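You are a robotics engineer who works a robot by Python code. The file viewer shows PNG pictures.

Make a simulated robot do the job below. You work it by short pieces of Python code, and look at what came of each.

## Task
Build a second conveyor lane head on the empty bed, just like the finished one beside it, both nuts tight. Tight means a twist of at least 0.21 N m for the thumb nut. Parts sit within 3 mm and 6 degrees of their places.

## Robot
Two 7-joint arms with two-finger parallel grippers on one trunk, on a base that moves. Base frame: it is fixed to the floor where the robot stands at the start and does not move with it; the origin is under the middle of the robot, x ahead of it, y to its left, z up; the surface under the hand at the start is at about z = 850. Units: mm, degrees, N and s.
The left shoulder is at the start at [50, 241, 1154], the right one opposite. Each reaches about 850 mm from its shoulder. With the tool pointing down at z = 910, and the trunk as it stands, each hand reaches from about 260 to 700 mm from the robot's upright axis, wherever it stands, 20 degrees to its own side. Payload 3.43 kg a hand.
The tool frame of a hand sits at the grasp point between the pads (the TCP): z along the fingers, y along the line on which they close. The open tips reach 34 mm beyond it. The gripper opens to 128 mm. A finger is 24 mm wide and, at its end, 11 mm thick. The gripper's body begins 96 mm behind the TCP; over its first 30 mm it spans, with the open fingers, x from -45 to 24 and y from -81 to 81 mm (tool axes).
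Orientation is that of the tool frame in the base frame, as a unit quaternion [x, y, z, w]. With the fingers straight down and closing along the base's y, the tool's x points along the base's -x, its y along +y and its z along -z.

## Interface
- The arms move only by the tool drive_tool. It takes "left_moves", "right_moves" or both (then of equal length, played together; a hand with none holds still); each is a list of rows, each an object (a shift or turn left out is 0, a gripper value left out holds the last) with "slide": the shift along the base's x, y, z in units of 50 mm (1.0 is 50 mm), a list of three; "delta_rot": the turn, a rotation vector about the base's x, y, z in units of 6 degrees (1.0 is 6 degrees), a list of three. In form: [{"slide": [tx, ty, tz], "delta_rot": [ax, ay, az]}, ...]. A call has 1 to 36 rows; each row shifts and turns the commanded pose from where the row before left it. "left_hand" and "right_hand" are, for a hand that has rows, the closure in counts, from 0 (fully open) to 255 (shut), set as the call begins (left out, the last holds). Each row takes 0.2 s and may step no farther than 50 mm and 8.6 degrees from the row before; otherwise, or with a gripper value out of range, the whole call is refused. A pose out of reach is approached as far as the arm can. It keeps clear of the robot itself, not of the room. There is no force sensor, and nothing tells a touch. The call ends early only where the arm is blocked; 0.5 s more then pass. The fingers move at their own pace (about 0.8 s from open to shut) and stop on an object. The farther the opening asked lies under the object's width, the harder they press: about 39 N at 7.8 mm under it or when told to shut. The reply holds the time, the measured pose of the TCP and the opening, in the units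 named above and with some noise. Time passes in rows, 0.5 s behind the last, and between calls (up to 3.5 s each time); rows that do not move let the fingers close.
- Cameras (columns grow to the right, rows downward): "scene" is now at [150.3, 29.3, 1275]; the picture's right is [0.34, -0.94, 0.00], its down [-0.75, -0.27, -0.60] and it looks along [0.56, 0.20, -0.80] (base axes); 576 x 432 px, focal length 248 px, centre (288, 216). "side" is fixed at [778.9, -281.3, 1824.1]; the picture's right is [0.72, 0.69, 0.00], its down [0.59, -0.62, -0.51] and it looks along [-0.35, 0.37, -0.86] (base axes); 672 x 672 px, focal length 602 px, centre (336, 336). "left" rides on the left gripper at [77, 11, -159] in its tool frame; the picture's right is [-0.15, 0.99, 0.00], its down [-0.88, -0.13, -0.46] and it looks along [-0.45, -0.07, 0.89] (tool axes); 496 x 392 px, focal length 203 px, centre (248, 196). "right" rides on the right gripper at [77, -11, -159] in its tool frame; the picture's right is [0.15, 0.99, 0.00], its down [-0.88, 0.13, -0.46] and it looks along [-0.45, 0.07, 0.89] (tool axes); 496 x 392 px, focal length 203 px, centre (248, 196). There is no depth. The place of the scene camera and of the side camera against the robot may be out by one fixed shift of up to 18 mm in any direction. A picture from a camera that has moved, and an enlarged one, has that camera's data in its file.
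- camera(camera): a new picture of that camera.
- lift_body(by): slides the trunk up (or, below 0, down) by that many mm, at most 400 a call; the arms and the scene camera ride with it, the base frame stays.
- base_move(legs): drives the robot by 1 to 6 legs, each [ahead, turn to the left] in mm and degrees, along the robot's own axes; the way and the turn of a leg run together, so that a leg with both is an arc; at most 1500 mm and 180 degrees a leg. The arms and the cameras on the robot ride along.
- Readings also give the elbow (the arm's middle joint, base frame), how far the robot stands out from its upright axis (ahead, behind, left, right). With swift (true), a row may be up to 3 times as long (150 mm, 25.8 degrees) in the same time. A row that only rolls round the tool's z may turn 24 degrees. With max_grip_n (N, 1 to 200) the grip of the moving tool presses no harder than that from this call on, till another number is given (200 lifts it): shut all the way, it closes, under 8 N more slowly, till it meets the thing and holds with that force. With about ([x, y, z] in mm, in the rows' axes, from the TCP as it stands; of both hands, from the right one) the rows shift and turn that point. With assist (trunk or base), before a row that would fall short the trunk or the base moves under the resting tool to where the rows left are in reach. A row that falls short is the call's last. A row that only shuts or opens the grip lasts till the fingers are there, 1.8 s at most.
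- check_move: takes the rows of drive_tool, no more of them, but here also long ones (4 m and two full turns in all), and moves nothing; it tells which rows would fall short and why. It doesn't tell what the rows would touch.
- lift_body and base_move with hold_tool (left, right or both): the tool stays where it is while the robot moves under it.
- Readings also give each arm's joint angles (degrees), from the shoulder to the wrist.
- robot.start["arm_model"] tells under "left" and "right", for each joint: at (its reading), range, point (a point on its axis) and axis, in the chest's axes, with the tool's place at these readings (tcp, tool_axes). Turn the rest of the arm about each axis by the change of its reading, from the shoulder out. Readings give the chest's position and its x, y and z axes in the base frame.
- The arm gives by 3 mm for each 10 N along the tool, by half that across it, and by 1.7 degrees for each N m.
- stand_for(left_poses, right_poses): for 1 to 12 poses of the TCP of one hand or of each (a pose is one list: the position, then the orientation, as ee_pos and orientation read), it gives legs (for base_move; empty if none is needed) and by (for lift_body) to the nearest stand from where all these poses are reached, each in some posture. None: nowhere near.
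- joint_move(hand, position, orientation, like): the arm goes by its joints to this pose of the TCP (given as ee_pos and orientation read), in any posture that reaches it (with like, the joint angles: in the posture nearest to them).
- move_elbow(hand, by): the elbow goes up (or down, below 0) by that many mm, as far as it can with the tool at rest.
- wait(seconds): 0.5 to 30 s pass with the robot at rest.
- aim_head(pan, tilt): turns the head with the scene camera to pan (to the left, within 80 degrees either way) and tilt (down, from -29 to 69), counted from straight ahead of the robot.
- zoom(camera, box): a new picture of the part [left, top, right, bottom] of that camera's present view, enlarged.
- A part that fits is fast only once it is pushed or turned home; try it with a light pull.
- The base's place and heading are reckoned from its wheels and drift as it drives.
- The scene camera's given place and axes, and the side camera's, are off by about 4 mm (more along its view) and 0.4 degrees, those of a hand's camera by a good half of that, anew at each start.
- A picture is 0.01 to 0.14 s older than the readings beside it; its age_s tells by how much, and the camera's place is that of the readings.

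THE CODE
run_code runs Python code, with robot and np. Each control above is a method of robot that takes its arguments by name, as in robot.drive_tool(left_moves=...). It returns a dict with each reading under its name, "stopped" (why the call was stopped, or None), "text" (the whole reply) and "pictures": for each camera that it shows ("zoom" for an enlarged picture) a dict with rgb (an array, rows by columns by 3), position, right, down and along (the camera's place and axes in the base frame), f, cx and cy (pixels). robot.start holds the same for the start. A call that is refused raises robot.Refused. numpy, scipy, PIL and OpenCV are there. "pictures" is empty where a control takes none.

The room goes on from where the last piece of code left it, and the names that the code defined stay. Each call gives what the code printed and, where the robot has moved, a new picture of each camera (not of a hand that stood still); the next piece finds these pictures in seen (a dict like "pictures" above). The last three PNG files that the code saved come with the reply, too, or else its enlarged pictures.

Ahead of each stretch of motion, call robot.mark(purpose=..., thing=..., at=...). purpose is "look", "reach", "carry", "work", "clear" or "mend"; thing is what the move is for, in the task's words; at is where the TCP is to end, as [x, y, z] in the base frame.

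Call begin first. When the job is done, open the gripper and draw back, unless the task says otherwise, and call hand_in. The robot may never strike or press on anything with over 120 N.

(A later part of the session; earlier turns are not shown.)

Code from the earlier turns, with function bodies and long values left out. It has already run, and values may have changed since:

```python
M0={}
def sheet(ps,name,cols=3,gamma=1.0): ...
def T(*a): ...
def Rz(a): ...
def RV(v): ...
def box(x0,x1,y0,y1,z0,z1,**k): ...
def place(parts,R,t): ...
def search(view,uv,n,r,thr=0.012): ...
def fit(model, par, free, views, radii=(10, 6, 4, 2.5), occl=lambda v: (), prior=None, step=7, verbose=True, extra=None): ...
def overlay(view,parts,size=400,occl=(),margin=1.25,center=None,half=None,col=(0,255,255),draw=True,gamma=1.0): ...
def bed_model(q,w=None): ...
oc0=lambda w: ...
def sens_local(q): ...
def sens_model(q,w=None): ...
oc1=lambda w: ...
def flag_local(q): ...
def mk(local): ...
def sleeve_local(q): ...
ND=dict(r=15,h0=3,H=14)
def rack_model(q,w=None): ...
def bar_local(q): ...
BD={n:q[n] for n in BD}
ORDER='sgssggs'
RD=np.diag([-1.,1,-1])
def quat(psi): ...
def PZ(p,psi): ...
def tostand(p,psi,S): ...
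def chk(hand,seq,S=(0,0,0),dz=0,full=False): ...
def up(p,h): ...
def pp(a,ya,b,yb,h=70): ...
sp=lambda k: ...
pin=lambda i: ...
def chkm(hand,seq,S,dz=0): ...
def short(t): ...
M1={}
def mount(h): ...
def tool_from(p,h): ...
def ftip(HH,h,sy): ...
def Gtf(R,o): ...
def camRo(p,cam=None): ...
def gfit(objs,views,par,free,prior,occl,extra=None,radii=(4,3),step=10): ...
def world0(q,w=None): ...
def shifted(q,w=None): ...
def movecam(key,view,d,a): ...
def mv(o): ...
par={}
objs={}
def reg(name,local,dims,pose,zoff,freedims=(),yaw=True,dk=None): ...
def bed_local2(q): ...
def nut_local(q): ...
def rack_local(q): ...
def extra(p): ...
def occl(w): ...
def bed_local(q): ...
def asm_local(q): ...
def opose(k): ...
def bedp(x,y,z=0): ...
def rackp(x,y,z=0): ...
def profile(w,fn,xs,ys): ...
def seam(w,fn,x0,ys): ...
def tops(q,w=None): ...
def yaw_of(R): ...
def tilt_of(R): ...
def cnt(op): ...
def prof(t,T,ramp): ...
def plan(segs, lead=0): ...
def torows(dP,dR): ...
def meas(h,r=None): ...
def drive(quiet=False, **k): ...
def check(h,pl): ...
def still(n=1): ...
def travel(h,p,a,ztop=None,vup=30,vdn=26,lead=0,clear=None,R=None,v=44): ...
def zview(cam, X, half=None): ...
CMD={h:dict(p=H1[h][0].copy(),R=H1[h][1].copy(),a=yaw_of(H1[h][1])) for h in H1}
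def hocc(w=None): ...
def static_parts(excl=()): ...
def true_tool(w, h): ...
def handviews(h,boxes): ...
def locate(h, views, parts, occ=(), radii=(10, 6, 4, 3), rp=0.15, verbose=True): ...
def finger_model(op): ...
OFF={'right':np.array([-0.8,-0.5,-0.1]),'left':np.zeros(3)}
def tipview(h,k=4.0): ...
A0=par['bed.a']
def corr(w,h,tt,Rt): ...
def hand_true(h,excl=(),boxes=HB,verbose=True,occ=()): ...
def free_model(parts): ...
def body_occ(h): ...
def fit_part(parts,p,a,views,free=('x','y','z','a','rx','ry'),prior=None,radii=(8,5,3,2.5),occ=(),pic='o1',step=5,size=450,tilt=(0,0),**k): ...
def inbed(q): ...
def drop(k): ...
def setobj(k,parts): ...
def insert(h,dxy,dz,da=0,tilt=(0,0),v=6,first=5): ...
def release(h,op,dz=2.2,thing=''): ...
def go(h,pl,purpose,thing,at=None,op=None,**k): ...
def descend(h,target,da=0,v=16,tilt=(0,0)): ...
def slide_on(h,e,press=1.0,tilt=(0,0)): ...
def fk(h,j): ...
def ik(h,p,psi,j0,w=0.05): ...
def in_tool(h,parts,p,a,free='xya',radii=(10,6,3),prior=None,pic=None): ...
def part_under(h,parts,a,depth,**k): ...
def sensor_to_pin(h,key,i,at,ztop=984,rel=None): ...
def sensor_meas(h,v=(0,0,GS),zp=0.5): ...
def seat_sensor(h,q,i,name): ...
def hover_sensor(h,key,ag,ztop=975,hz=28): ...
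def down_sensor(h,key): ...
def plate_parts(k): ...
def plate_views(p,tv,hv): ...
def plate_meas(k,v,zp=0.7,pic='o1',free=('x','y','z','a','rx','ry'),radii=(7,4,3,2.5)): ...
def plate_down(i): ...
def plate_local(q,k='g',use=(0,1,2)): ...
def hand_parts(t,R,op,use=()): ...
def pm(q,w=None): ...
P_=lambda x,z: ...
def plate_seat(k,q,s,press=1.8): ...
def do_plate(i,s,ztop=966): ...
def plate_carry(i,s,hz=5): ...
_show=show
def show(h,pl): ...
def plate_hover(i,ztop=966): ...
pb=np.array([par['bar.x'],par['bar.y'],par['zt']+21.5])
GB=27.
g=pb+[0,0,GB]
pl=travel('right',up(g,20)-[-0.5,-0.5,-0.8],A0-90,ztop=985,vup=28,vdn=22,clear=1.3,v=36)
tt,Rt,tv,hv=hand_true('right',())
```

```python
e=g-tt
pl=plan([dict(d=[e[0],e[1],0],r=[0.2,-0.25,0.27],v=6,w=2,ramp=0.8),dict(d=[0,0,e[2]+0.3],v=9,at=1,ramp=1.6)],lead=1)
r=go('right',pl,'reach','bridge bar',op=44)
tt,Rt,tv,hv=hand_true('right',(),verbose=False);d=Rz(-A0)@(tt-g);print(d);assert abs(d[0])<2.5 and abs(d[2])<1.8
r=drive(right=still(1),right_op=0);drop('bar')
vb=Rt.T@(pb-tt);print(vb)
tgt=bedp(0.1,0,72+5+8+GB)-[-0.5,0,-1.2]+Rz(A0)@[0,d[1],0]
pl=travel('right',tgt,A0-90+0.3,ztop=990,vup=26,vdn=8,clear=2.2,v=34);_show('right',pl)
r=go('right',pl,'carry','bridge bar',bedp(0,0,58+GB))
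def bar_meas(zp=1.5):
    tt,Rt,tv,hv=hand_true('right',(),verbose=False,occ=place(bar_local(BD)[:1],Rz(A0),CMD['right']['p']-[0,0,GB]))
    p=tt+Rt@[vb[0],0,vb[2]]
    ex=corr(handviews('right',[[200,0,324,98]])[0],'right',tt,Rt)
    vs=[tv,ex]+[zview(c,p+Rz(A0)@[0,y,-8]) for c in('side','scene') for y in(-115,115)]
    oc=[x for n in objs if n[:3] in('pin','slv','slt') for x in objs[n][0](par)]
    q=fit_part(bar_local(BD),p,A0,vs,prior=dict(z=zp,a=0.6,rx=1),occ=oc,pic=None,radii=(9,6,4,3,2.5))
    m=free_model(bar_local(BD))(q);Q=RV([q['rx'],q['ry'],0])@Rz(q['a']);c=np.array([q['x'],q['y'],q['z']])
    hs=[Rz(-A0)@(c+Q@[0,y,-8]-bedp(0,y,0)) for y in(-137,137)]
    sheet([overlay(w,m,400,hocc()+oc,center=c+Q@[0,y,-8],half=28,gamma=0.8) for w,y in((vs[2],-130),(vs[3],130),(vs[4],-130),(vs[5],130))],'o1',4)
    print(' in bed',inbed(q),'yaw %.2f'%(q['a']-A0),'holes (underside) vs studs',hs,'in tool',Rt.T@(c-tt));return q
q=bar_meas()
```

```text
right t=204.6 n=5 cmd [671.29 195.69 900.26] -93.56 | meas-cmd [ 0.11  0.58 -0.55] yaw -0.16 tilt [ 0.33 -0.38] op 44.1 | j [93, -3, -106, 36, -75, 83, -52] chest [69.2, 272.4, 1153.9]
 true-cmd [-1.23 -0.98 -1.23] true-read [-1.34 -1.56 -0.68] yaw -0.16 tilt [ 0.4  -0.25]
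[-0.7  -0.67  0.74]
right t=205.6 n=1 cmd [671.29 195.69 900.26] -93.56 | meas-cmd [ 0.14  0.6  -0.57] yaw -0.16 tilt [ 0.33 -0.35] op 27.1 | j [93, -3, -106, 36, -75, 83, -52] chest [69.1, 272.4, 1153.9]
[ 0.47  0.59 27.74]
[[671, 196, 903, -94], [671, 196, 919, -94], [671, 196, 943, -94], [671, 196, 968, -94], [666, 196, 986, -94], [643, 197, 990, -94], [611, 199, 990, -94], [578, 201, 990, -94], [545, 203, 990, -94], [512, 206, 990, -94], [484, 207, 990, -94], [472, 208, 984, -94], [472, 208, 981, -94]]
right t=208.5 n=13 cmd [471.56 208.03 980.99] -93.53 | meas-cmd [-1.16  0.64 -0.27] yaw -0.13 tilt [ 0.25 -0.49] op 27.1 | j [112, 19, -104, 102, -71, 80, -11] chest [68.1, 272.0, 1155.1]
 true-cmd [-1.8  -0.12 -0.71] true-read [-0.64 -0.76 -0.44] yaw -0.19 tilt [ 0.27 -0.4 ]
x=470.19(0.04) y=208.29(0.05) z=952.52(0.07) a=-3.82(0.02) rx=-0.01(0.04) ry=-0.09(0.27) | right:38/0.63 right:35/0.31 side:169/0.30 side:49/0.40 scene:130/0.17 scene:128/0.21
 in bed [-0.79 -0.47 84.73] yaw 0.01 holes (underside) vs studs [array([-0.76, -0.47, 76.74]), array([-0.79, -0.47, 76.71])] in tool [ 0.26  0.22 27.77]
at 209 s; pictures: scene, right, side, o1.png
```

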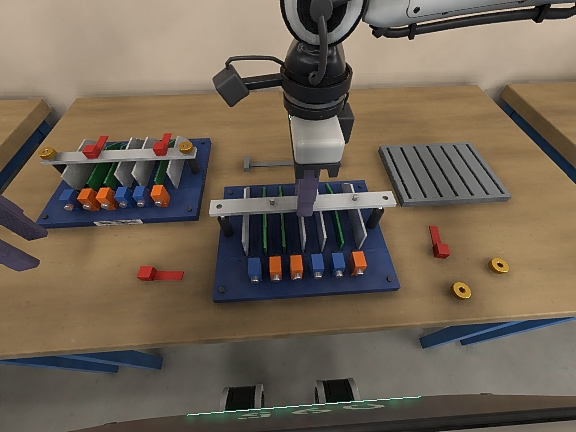

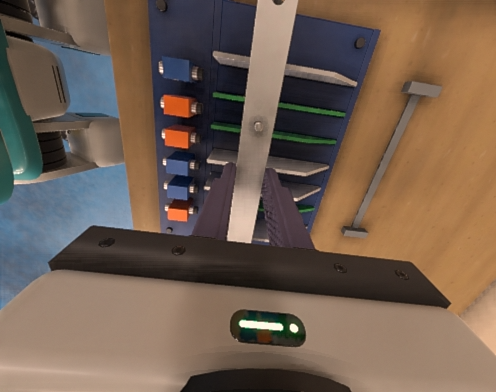

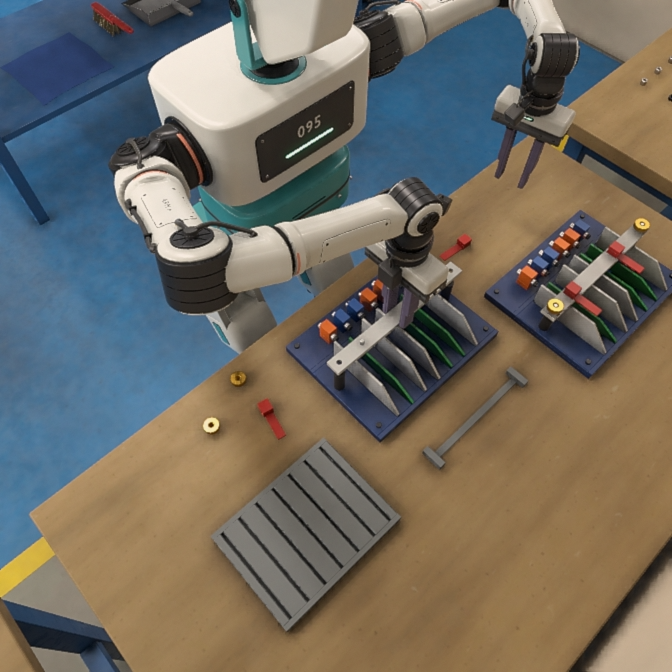

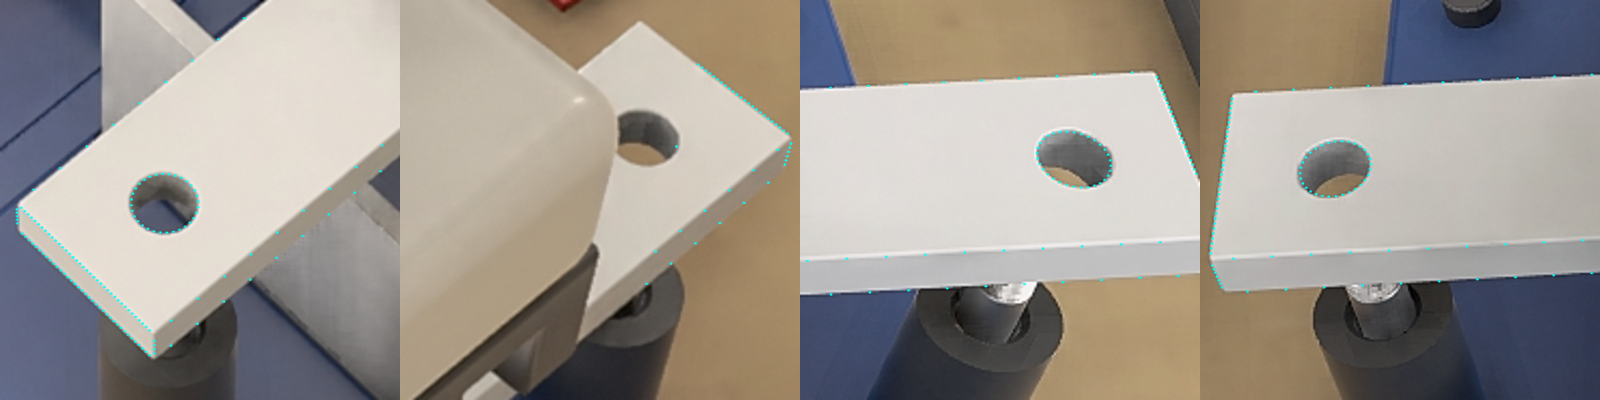

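```python
e=bedp(0.15,0,57.8)-[q['x'],q['y'],q['z']]
pl=plan([dict(d=[e[0],e[1],0],r=[0,0,A0-q['a']],v=4,w=1,ramp=0.8),dict(d=[0,0,e[2]-1.2],v=5,at=0.6,ramp=1.8)])
r=go('right',pl,'carry','bridge bar')
q=bar_meas()
```

```text
right t=210.5 n=9 cmd [472.53 208.44 952.86] -93.53 | meas-cmd [-0.83  0.27 -1.12] yaw -0.18 tilt [ 0.3  -0.41] op 27.1 | j [109, 18, -106, 103, -74, 77, -10] chest [67.8, 272.1, 1155.2]
 true-cmd [-0.98  0.68  0.44] true-read [-0.15  0.42  1.56] yaw -0.19 tilt [ 0.13 -0.39]
x=471.92(0.04) y=209.30(0.06) z=925.31(0.07) a=-3.83(0.02) rx=0.03(0.04) ry=-0.14(0.29) | right:38/0.28 right:35/0.44 side:167/0.27 side:47/0.31 scene:128/0.16 scene:127/0.38
 in bed [ 0.87  0.65 57.52] yaw -0.01 holes (underside) vs studs [array([ 0.87,  0.66, 49.42]), array([ 0.9 ,  0.66, 49.62])] in tool [ 0.12  0.17 28.  ]
at 211 s; pictures: scene, right, side, o1.png
```

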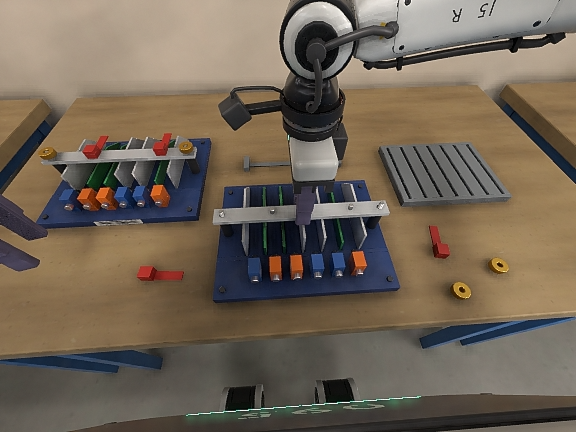

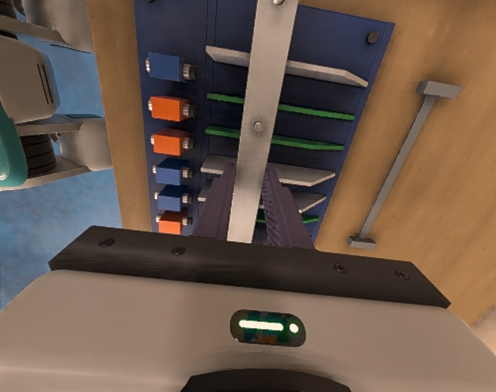

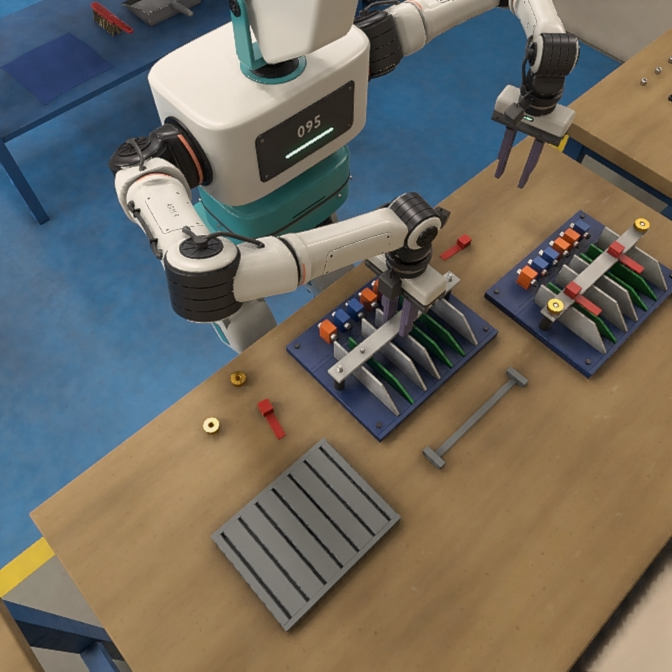

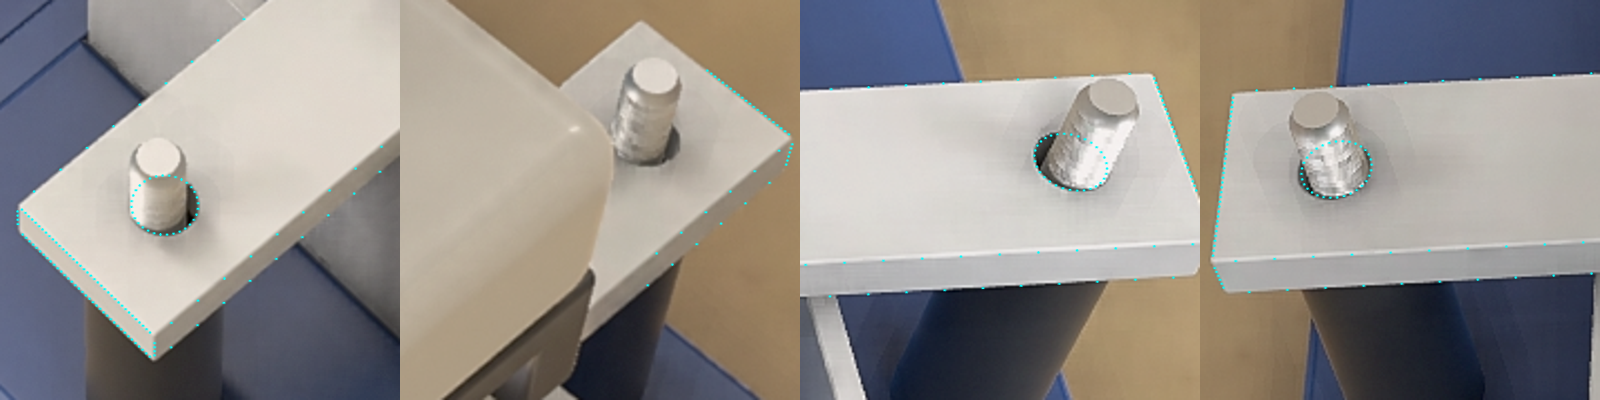

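```python
BARQ=dict(q);setobj('bar',place(bar_local(BD),Rz(q['a']),[q['x'],q['y'],q['z']]))
release('right',42,dz=1.0,thing='bridge bar')
GN=37.;ND.update(r=13.94,H=14.3,h0=4.5)
p,a=opose('N2');g=up(p,GN);ag=a+15-60
pl=travel('right',up(g,22)-[-0.7,-0.3,-0.5],ag,ztop=988,vup=26,vdn=24,clear=1.5,v=40);_show('right',pl)
r=go('right',pl,'reach','thumb nut',g)
tt,Rt,tv,hv=hand_true('right',('N2',))
vs=[tv,zview('side',up(p,8)),zview('scene',up(p,8))]
q=fit_part(nut_local(ND),p,a,vs,free='xya',prior=dict(a=5),margin=1.5);print(np.array([q['x'],q['y']])-p[:2],q['a']-a)
```

```text
right t=211.1 n=1 cmd [472.53 208.44 953.86] -93.53 | meas-cmd [ 0.13  1.25 -3.07] yaw -0.21 tilt [ 0.26 -0.34] op 42.4 | j [109, 18, -106, 103, -74, 77, -10] chest [68.0, 272.1, 1155.1]
[[473, 208, 963, -94], [472, 206, 985, -93], [465, 186, 988, -91], [452, 151, 988, -87], [439, 114, 988, -83], [426, 77, 988, -79], [413, 40, 988, -76], [400, 4, 988, -72], [388, -33, 988, -68], [375, -70, 988, -64], [362, -106, 988, -60], [355, -127, 986, -58], [353, -130, 972, -57], [353, -130, 950, -57], [353, -130, 927, -57], [353, -130, 912, -57], [353, -130, 909, -57]]
right t=214.8 n=17 cmd [ 353.37 -130.41  909.29] -57.23 | meas-cmd [-0.85  0.48 -0.12] yaw -0.47 tilt [ 0.33 -0.01] op 42.4 | j [106, 91, -108, 129, -91, 88, -88] chest [67.9, 272.1, 1154.9]
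x=-1.06(0.19) y=-0.96(0.16) z=-1.03(0.41) rx=0.07(0.10) ry=0.01(0.11) rz=0.42(0.07) | right:51/0.84 right:63/0.56 right:117/0.43
 true-cmd [-1.91 -0.48 -1.14] true-read [-1.06 -0.96 -1.03] yaw -0.05 tilt [0.4  0.01]
x=352.79(0.07) y=-130.79(0.07) a=-11.97(0.84) | right:101/0.67 side:62/0.91 scene:107/0.56
[ 0.12 -0.08] 0.2538696588658418
at 215 s; pictures: scene, right, side, o1.png
```

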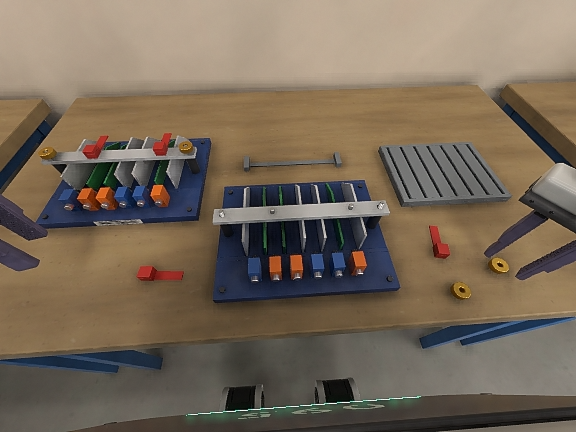

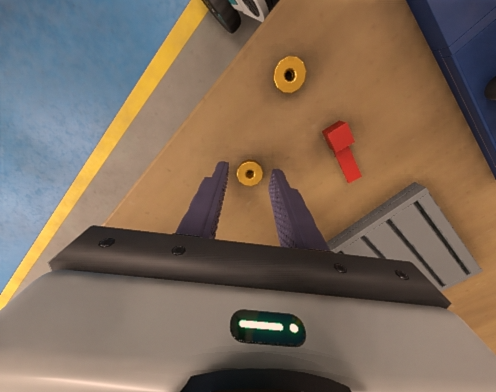

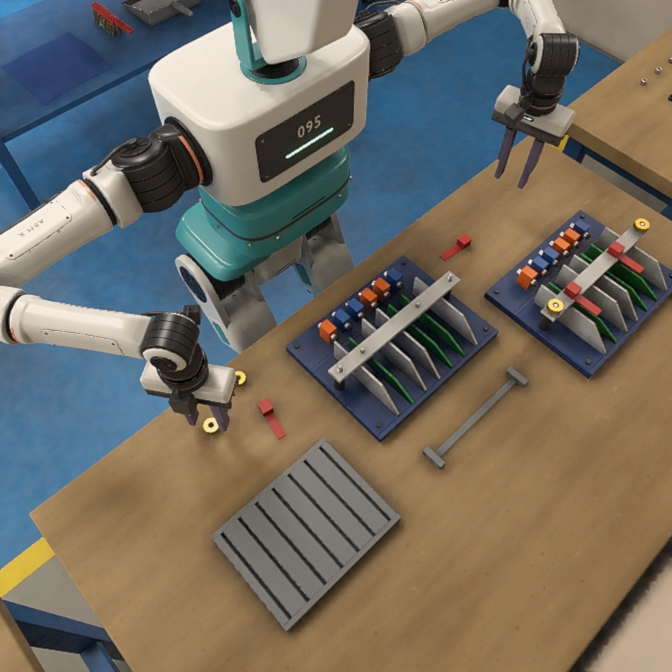

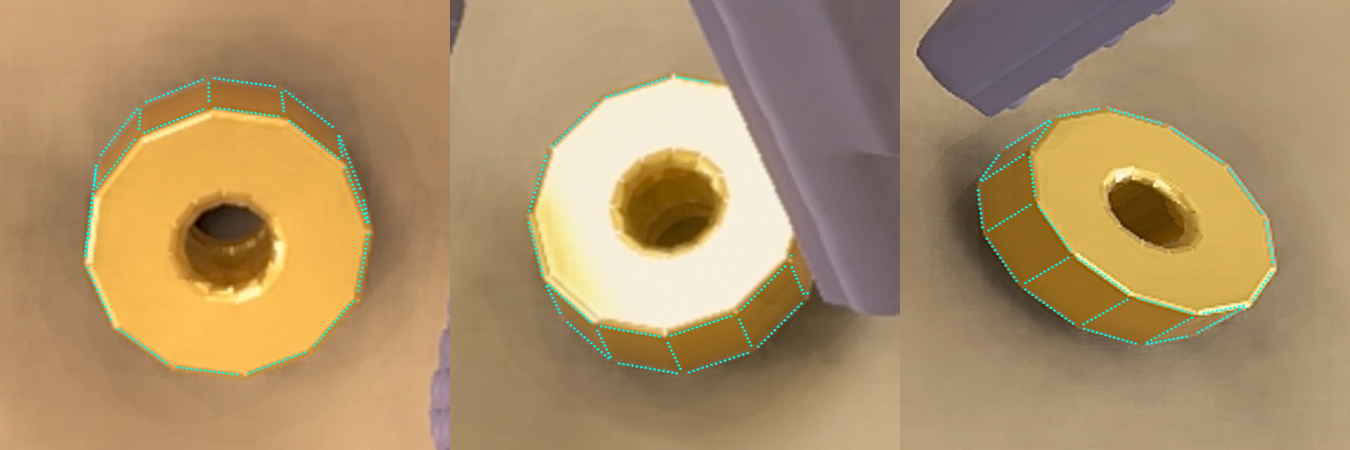

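```python
print(tilt_of(CMD['right']['R']))
r=go('right',descend('right',[q['x'],q['y'],p[2]+GN],v=9,tilt=-tilt_of(CMD['right']['R'])),'reach','thumb nut')
v,da,good=part_under('right',nut_local(ND),q['a'],GN,free='xya',prior=dict(a=5));assert good>0.5 and np.abs(v[:2]).max()<2.5
AS=42.
tgt=bedp(0.15,-137.1,72+4+GN)-[-0.8,0,-0.6]-Rz(AS)@RD@[v[0],0,0]
pl=travel('right',tgt,AS,ztop=992,vup=32,vdn=8,clear=2.6);_show('right',pl)
txt=check('right',pl);print(txt);assert txt.startswith('every')
r=drive(right=still(1),right_op=0,max_grip_n=15);drop('N2')
r=go('right',pl,'carry','thumb nut',bedp(0,-137,68+GN))
def nut_meas(v,a_rel=-15,zp=1.0,pic='o1',free=('x','y','z','a','rx','ry'),p=None,a=None,sy=-137.1):
    tt,Rt,tv,hv=hand_true('right',(),verbose=False)
    if p is None: p=tt+Rt@v
    if a is None: a=yaw_of(Rt)+a_rel
    vs=[tv,zview('side',up(p,8)),zview('scene',up(p,8))]
    q=fit_part(nut_local(ND),p,a,vs,free=free,prior=dict(z=zp,a=6),radii=(7,5,3,2.5),step=4,margin=1.9,pic=pic,size=400)
    print(' nut vs stud',inbed(q)-[0.15,sy,0],'phase %.1f'%(q['a']%30),'rel %.1f'%((q['a']-yaw_of(Rt))%30-15),'in tool',Rt.T@(np.array([q['x'],q['y'],q['z']])-tt));return q
q=nut_meas([v[0],0,GN]);print(r['text'])
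```

```text
[ 0.31 -0.14]
right t=216.1 n=5 cmd [ 354.7  -130.31  887.93] -57.23 | meas-cmd [-1.15 -0.08 -0.7 ] yaw -0.39 tilt [-0.07  0.04] op 42.4 | j [103, 90, -110, 129, -94, 85, -88] chest [67.9, 272.1, 1154.9]
x=353.23(0.09) y=-130.77(0.08) a=-12.24(1.67) | right:98/0.35
 in tool [-0.13 -0.44 37.  ] rel yaw 45.38 good 0.81
[[355, -130, 891, -57], [355, -130, 910, -57], [355, -130, 940, -57], [355, -130, 970, -57], [359, -122, 989, -53], [367, -107, 992, -46], [376, -90, 992, -38], [385, -74, 992, -29], [394, -57, 992, -21], [403, -41, 992, -13], [411, -24, 992, -5], [420, -8, 992, 3], [429, 9, 992, 11], [438, 25, 992, 19], [447, 42, 992, 27], [455, 58, 992, 35], [461, 69, 991, 41], [463, 72, 984, 42], [463, 72, 981, 42]]
every row is in reach
right t=217.5 n=1 cmd [ 354.7  -130.31  887.93] -57.23 | meas-cmd [-1.19 -0.11 -0.8 ] yaw -0.40 tilt [-0.08  0.05] op 26.7 | j [103, 90, -110, 129, -94, 85, -88] chest [67.9, 272.1, 1154.9]
right t=221.6 n=19 cmd [462.71  71.81 981.39] 42.00 | meas-cmd [-0.21  1.9  -1.22] yaw -0.45 tilt [ 0.05 -0.02] op 26.7 | j [105, 44, -96, 113, -79, 90, -157] chest [69.3, 272.2, 1154.5]
 true-cmd [-0.41  1.24 -1.51] true-read [-0.2  -0.66 -0.29] yaw -0.41 tilt [ 0.06 -0.08]
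x=462.34(0.12) y=73.26(0.12) z=943.21(0.27) a=26.44(0.96) rx=0.11(0.44) ry=-0.17(0.43) | right:127/0.25 side:1/0.28 scene:30/0.71
 nut vs stud [ 0.24  1.38 75.42] phase 26.4 rel -0.2 in tool [-0.1   0.14 36.67]
time_s: 221.6
left_ee_pos: [429.3, 598.5, 993.2]
left_orientation: [0.766, -0.642, -0.002, 0.003]
left_opening: 37.6
left_joint angles: [121.2, 80.9, -107.9, 124.9, -78.4, 98.0, -31.9]
left_elbow: [216.9, 804.3, 1184.0]
right_ee_pos: [461.8, 74.0, 979.7]
right_orientation: [-0.356, 0.935, 0.001, 0.002]
right_opening: 26.7
right_joint angles: [104.8, 44.1, -95.8, 113.2, -78.6, 89.8, -157.1]
right_elbow: [316.8, -188.0, 1212.0]
right joints allow a turn about the tool's z of: [340.0, -10.0]
trunk travel left (down, up): [-326.0, 75.0]
robot x, y, heading: [68.3, 274.3, -4.2]
stands out: [471.0, 280.0, 609.0, 504.0]
chest position: [69.3, 272.2, 1154.5]
chest axes: [[0.9975, -0.0713, -0.0001], [0.0713, 0.9975, 0.0001], [0.0001, -0.0001, 1.0]]
head pan, tilt: [-3.0, 55.0]
at 222 s; pictures: scene, right, side, o1.png
```

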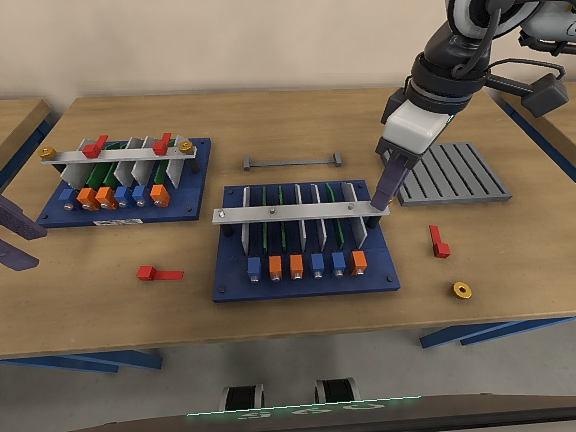

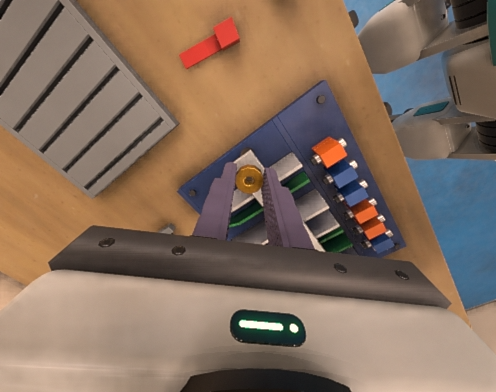

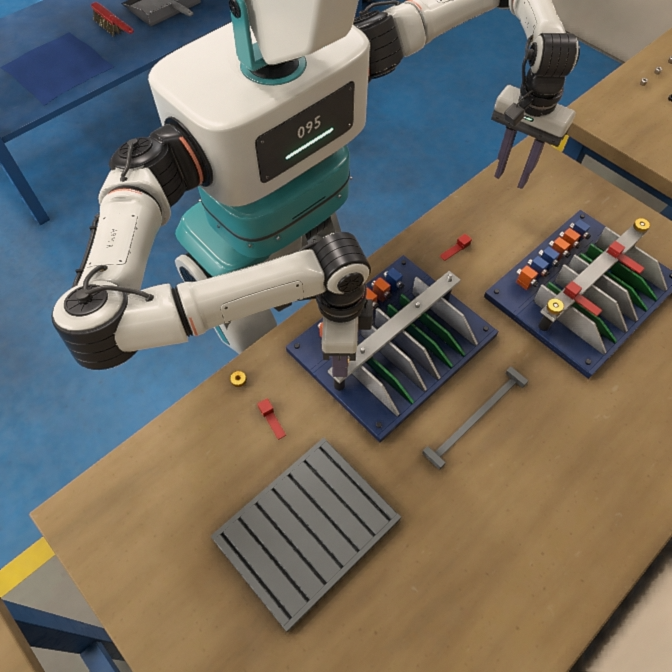

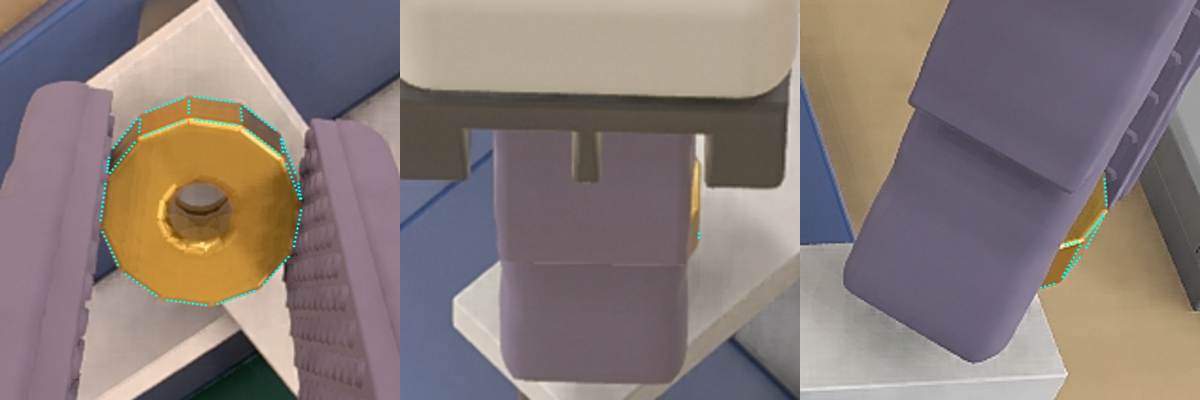

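```python
VN=CMD['right']['m'][1].T@(np.array([q['x'],q['y'],q['z']])-CMD['right']['m'][0])
e=bedp(0.15,-137.1,66.3)-[q['x'],q['y'],q['z']]
pl=plan([dict(d=[e[0],e[1],0],v=4,w=1,ramp=0.8),dict(d=[0,0,e[2]],v=3.5,at=0.8,ramp=1.5)])
r=go('right',pl,'carry','thumb nut')
q=nut_meas(VN)
```

```text
right t=222.9 n=5 cmd [462.38  70.45 972.27] 42.00 | meas-cmd [-1.7   1.76 -1.22] yaw -0.56 tilt [ 0.23 -0.01] op 26.7 | j [104, 45, -96, 114, -80, 89, -157] chest [69.3, 272.3, 1154.5]
 true-cmd [-0.74  0.7  -2.25] true-read [ 0.96 -1.06 -1.03] yaw -0.51 tilt [ 0.11 -0.05]
x=461.66(0.12) y=71.37(0.12) z=933.47(0.27) a=26.27(0.88) rx=0.09(0.45) ry=-0.18(0.44) | right:132/0.41 scene:28/0.38
 nut vs stud [-0.32 -0.55 65.68] phase 26.3 rel -0.2 in tool [-0.09  0.13 36.54]
at 223 s; pictures: scene, right, side, o1.png
```

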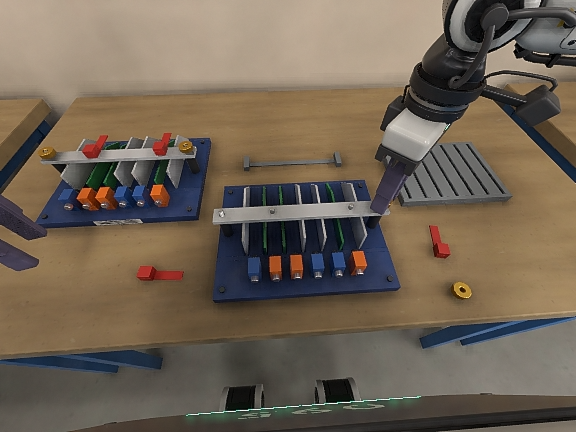

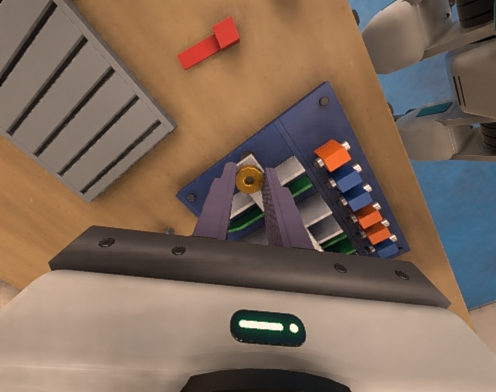

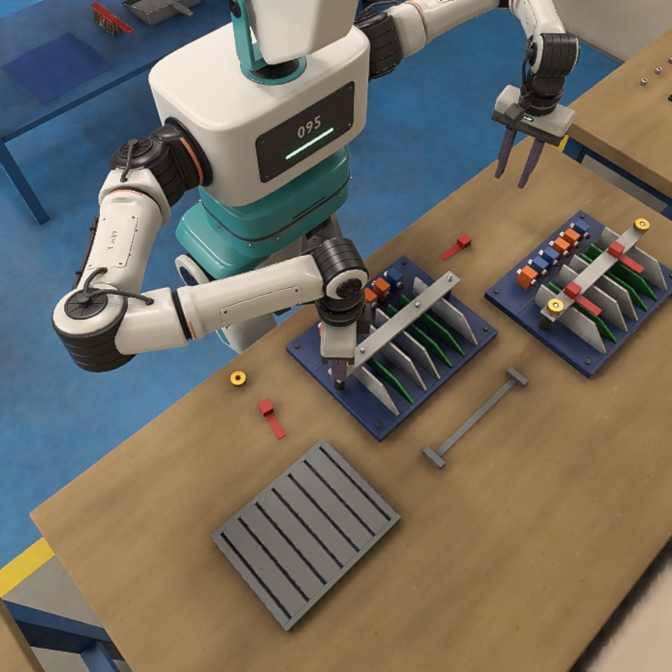

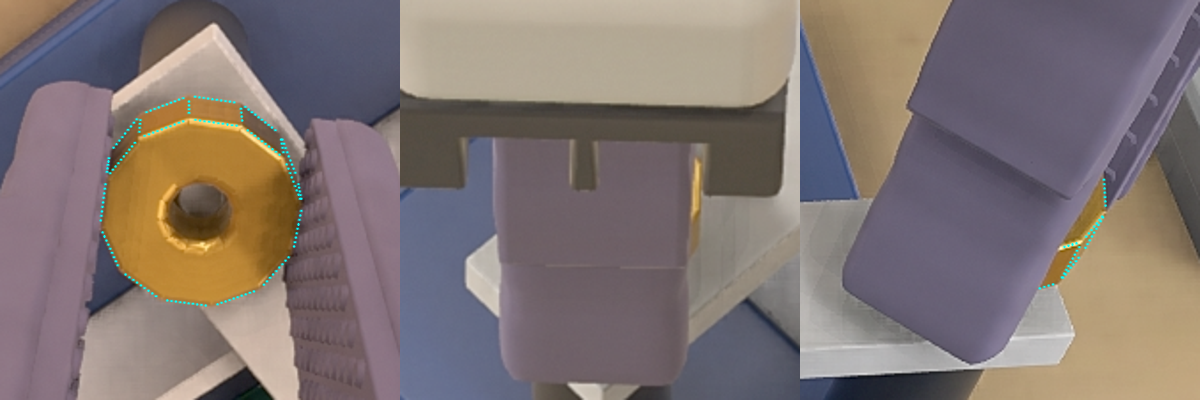

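```python
e=bedp(0.15,-137.1,61.5)-[q['x'],q['y'],q['z']]
pl=plan([dict(d=[e[0]*0.6,e[1]*0.6,e[2]],v=2.5,ramp=1.0)])
r=go('right',pl,'carry','thumb nut')
q=nut_meas(VN)
```

```text
right t=223.7 n=3 cmd [462.59  70.77 968.09] 42.00 | meas-cmd [-0.72  0.41 -0.43] yaw -0.57 tilt [-0.04 -0.11] op 26.7 | j [104, 44, -96, 114, -80, 89, -157] chest [69.1, 272.4, 1154.6]
 true-cmd [-0.7   0.94 -0.28] true-read [0.03 0.54 0.15] yaw -0.50 tilt [ 0.01 -0.11]
x=461.99(0.12) y=71.90(0.13) z=931.15(0.27) a=26.31(0.90) rx=0.09(0.45) ry=-0.20(0.44) | right:128/0.43 scene:28/0.36
 nut vs stud [-0.02 -0.   63.36] phase 26.3 rel -0.2 in tool [-0.14  0.12 36.67]
at 224 s; pictures: scene, side, o1.png
```

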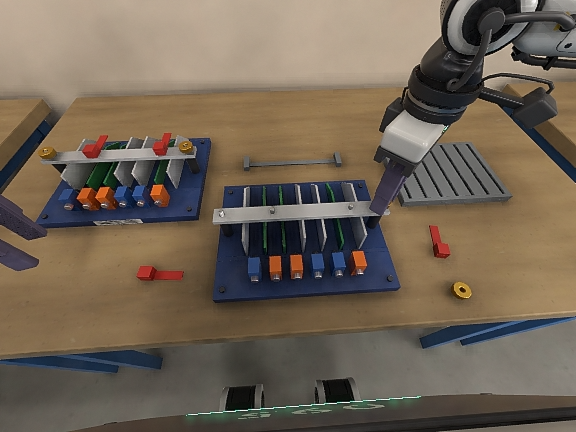

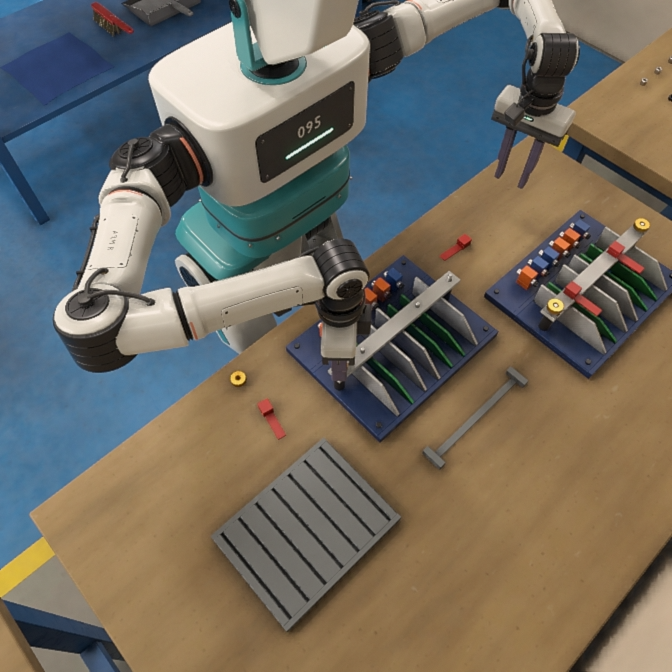

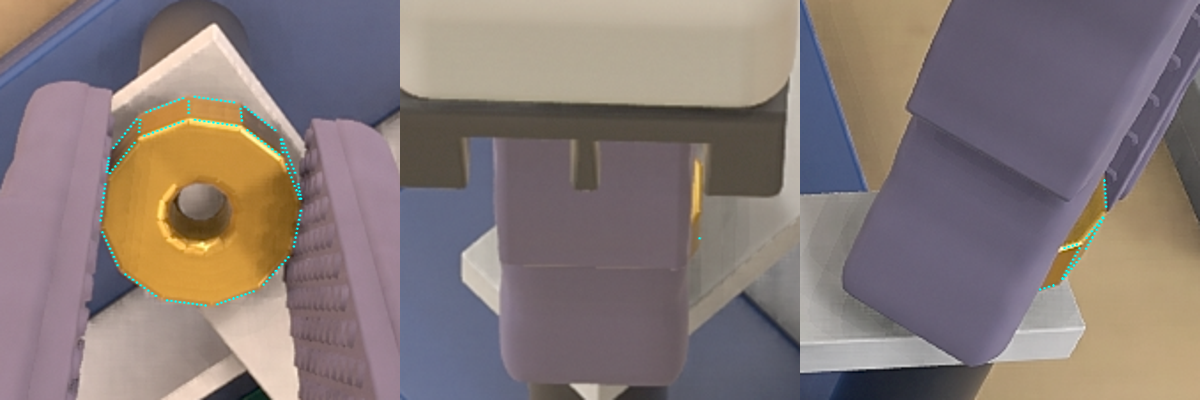

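```python
def roll(deg,w=22,ramp=2.0,lead=0): return plan([dict(r=[0,0,deg],w=w,ramp=ramp)],lead)
pl=roll(-324);print(pl[1][:,2])
r=go('right',pl,'work','thumb nut')
q=nut_meas(VN)
```

```text
[ -3.82 -17.47 -21.65 -21.65 -21.65 -21.65 -21.65 -21.65 -21.65 -21.65 -21.65 -21.65 -21.65 -21.65 -21.65 -17.47  -3.82]
right t=227.5 n=17 cmd [462.59  70.77 968.09] -282.00 | meas-cmd [-0.94  0.2  -2.14] yaw -0.46 tilt [ 0.02 -0.24] op 26.7 | j [122, 40, -120, 114, -70, 74, 163] chest [68.7, 273.8, 1156.8]
 true-cmd [-0.61  0.8  -1.37] true-read [0.34 0.61 0.77] yaw -0.41 tilt [ 0.09 -0.22]
x=462.06(0.11) y=72.03(0.11) z=929.54(0.15) a=62.27(0.87) rx=0.10(0.42) ry=-0.08(0.45) | right:124/0.48 side:57/0.33 scene:43/0.25
 nut vs stud [ 0.04  0.14 61.74] phase 2.3 rel -0.3 in tool [-0.38  0.16 37.18]
at 227 s; pictures: scene, right, side, o1.png
```

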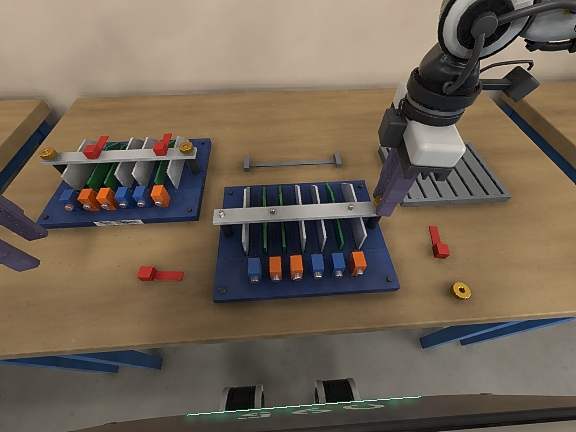

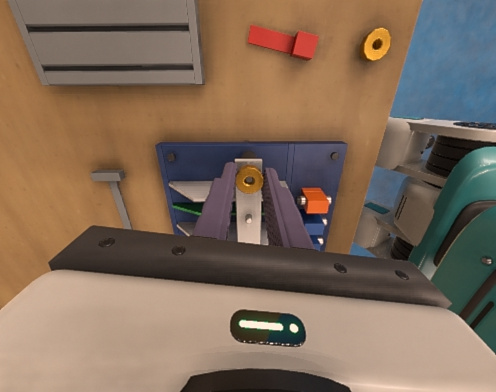

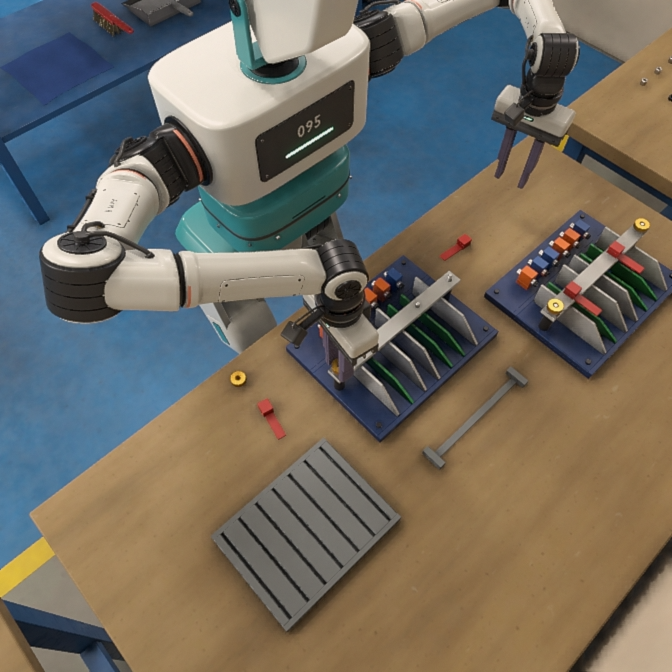

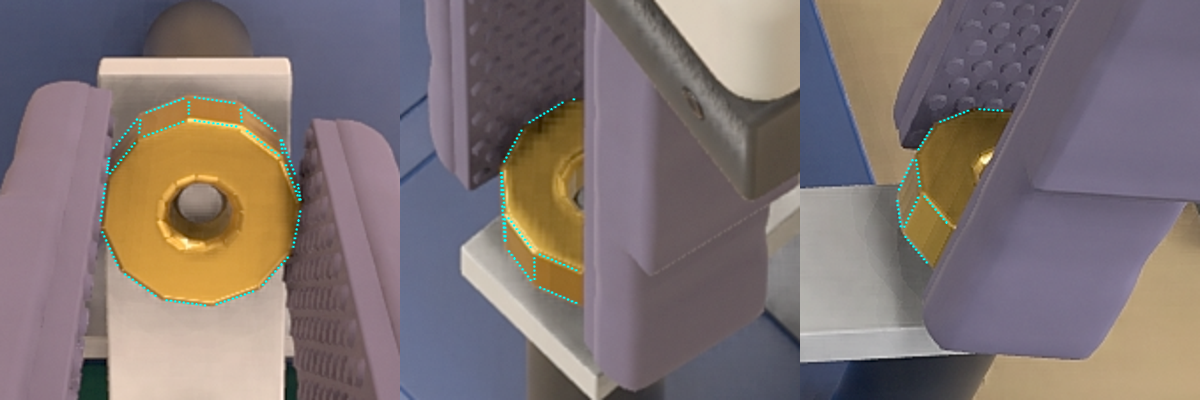

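```python
def stroke(h='right',back=330,fwd=330,dz=-1.15,dxy=(0,0),grip=15):
    dP,dR=roll(back,lead=1);dP[-1]=[dxy[0],dxy[1],dz]
    go(h,(dP,dR),'work','thumb nut',op=37,quiet=True)
    return go(h,roll(-fwd,lead=1),'work','thumb nut',op=0,max_grip_n=grip)
for i in range(3):
    r=stroke();q=nut_meas([-0.2,0.1,37.0],zp=1.5)
    if inbed(q)[2]<58.9: break
```

```text
right t=236.7 n=18 cmd [462.59  70.77 966.94] -282.00 | meas-cmd [-2.   -0.74 -1.58] yaw -0.22 tilt [ 0.03 -0.16] op 26.7 | j [122, 40, -120, 114, -71, 74, 163] chest [68.7, 272.4, 1153.9]
 true-cmd [-0.82 -0.16 -2.13] true-read [ 1.18  0.58 -0.55] yaw -0.18 tilt [ 0.12 -0.23]
x=462.04(0.11) y=71.97(0.12) z=928.55(0.16) a=61.95(0.75) rx=0.30(0.42) ry=-0.01(0.45) | right:127/0.58 side:57/0.53 scene:48/0.54
 nut vs stud [ 0.03  0.07 60.76] phase 1.9 rel -0.9 in tool [-1.28  0.15 36.26]
right t=245.7 n=18 cmd [462.59  70.77 965.79] -282.00 | meas-cmd [-0.28  0.08 -1.71] yaw -0.50 tilt [-0.1  -0.14] op 26.4 | j [121, 40, -119, 114, -71, 74, 164] chest [69.0, 272.8, 1156.8]
 true-cmd [-0.75  0.05 -2.34] true-read [-0.47 -0.03 -0.64] yaw -0.33 tilt [ 0.01 -0.19]
x=462.04(0.11) y=71.97(0.12) z=927.35(0.17) a=61.94(0.74) rx=0.26(0.42) ry=0.00(0.45) | right:120/0.60 side:57/0.47 scene:47/0.52
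 nut vs stud [ 0.03  0.07 59.56] phase 1.9 rel -0.7 in tool [-1.14  0.17 36.1 ]
right t=254.9 n=18 cmd [462.59  70.77 964.64] -282.00 | meas-cmd [-1.1  -0.08 -1.32] yaw -0.60 tilt [-0.08 -0.19] op 26.6 | j [120, 40, -118, 114, -72, 75, 164] chest [69.3, 271.7, 1155.7]
 true-cmd [-0.68  0.38 -2.2 ] true-read [ 0.42  0.46 -0.87] yaw -0.56 tilt [-0.   -0.22]
x=462.07(0.11) y=72.02(0.12) z=926.16(0.16) a=62.20(0.74) rx=0.21(0.42) ry=-0.08(0.45) | right:126/0.54 side:57/0.51 scene:46/0.30
 nut vs stud [ 0.05  0.12 58.37] phase 2.2 rel -0.2 in tool [-0.86  0.17 36.28]
at 255 s; pictures: scene, right, side, o1.png
```

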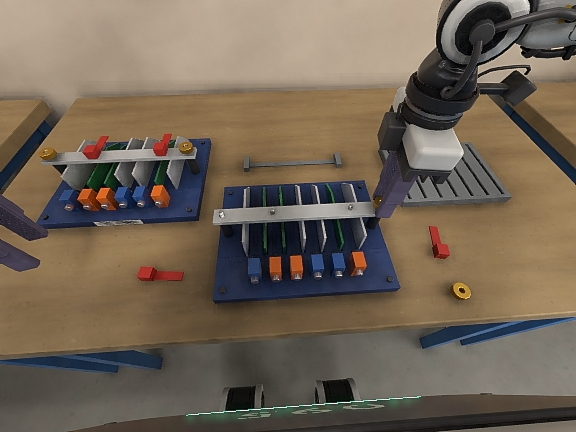

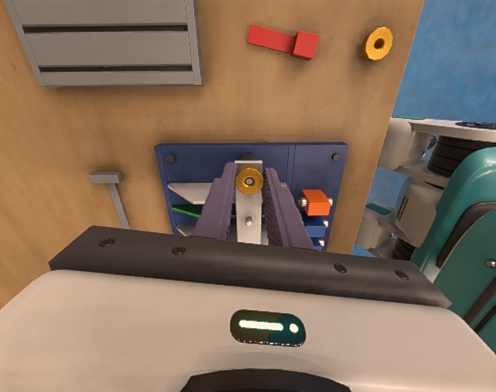

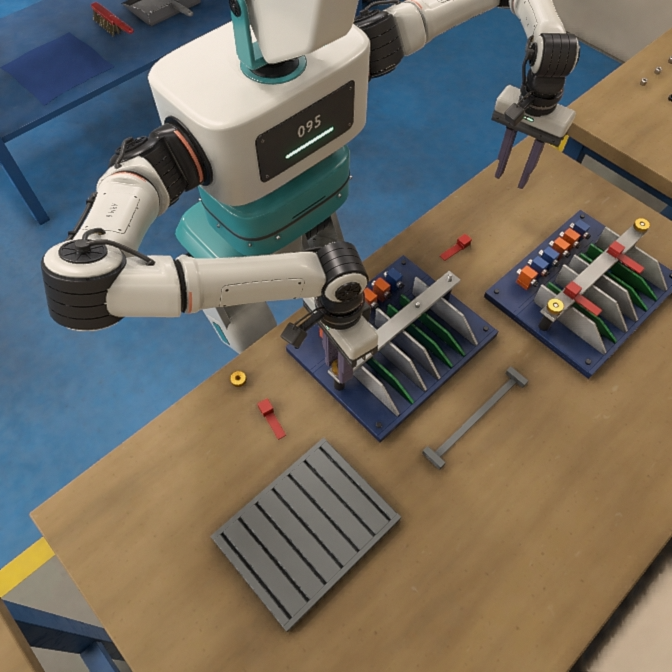

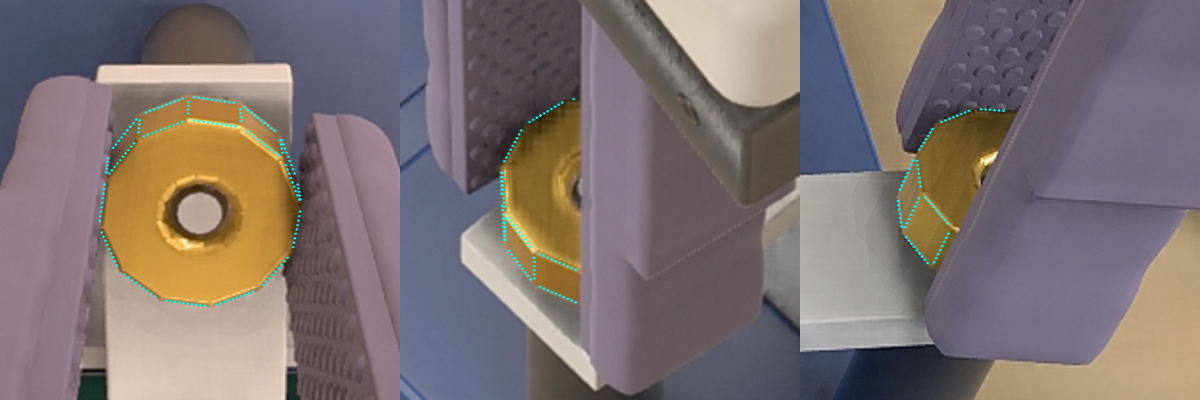

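```python
dP,dR=roll(270,lead=1);dP[-1]=[0,0,0.2]
go('right',(dP,dR),'work','thumb nut',op=37)
r=go('right',roll(-130,w=16,lead=1),'work','thumb nut',op=0,max_grip_n=15)
q=nut_meas([-0.2,0.1,37.0],zp=1.5)
```

```text
right t=259.2 n=16 cmd [462.59  70.77 964.84] -12.00 | meas-cmd [ 1.14 -0.17 -0.9 ] yaw -0.25 tilt [ 0.04 -0.18] op 37.4 | j [105, 44, -99, 114, -80, 87, -104] chest [68.7, 273.1, 1152.3]
right t=262.7 n=12 cmd [462.59  70.77 964.84] -142.00 | meas-cmd [-1.35  0.99 -2.12] yaw -0.01 tilt [ 0.19 -0.1 ] op 26.5 | j [111, 43, -106, 114, -77, 82, 25] chest [68.5, 271.6, 1154.5]
 true-cmd [-0.9   0.93 -1.61] true-read [ 0.45 -0.06  0.51] yaw 0.26 tilt [ 0.23 -0.11]
x=462.00(0.13) y=71.92(0.13) z=925.91(0.25) a=-156.96(1.02) rx=0.15(0.45) ry=-0.27(0.46) | right:127/0.61 side:3/1.12 scene:28/0.25
 nut vs stud [-0.01  0.02 58.12] phase 23.0 rel -0.2 in tool [ 0.23  0.08 37.32]
at 263 s; pictures: scene, right, side, o1.png
```

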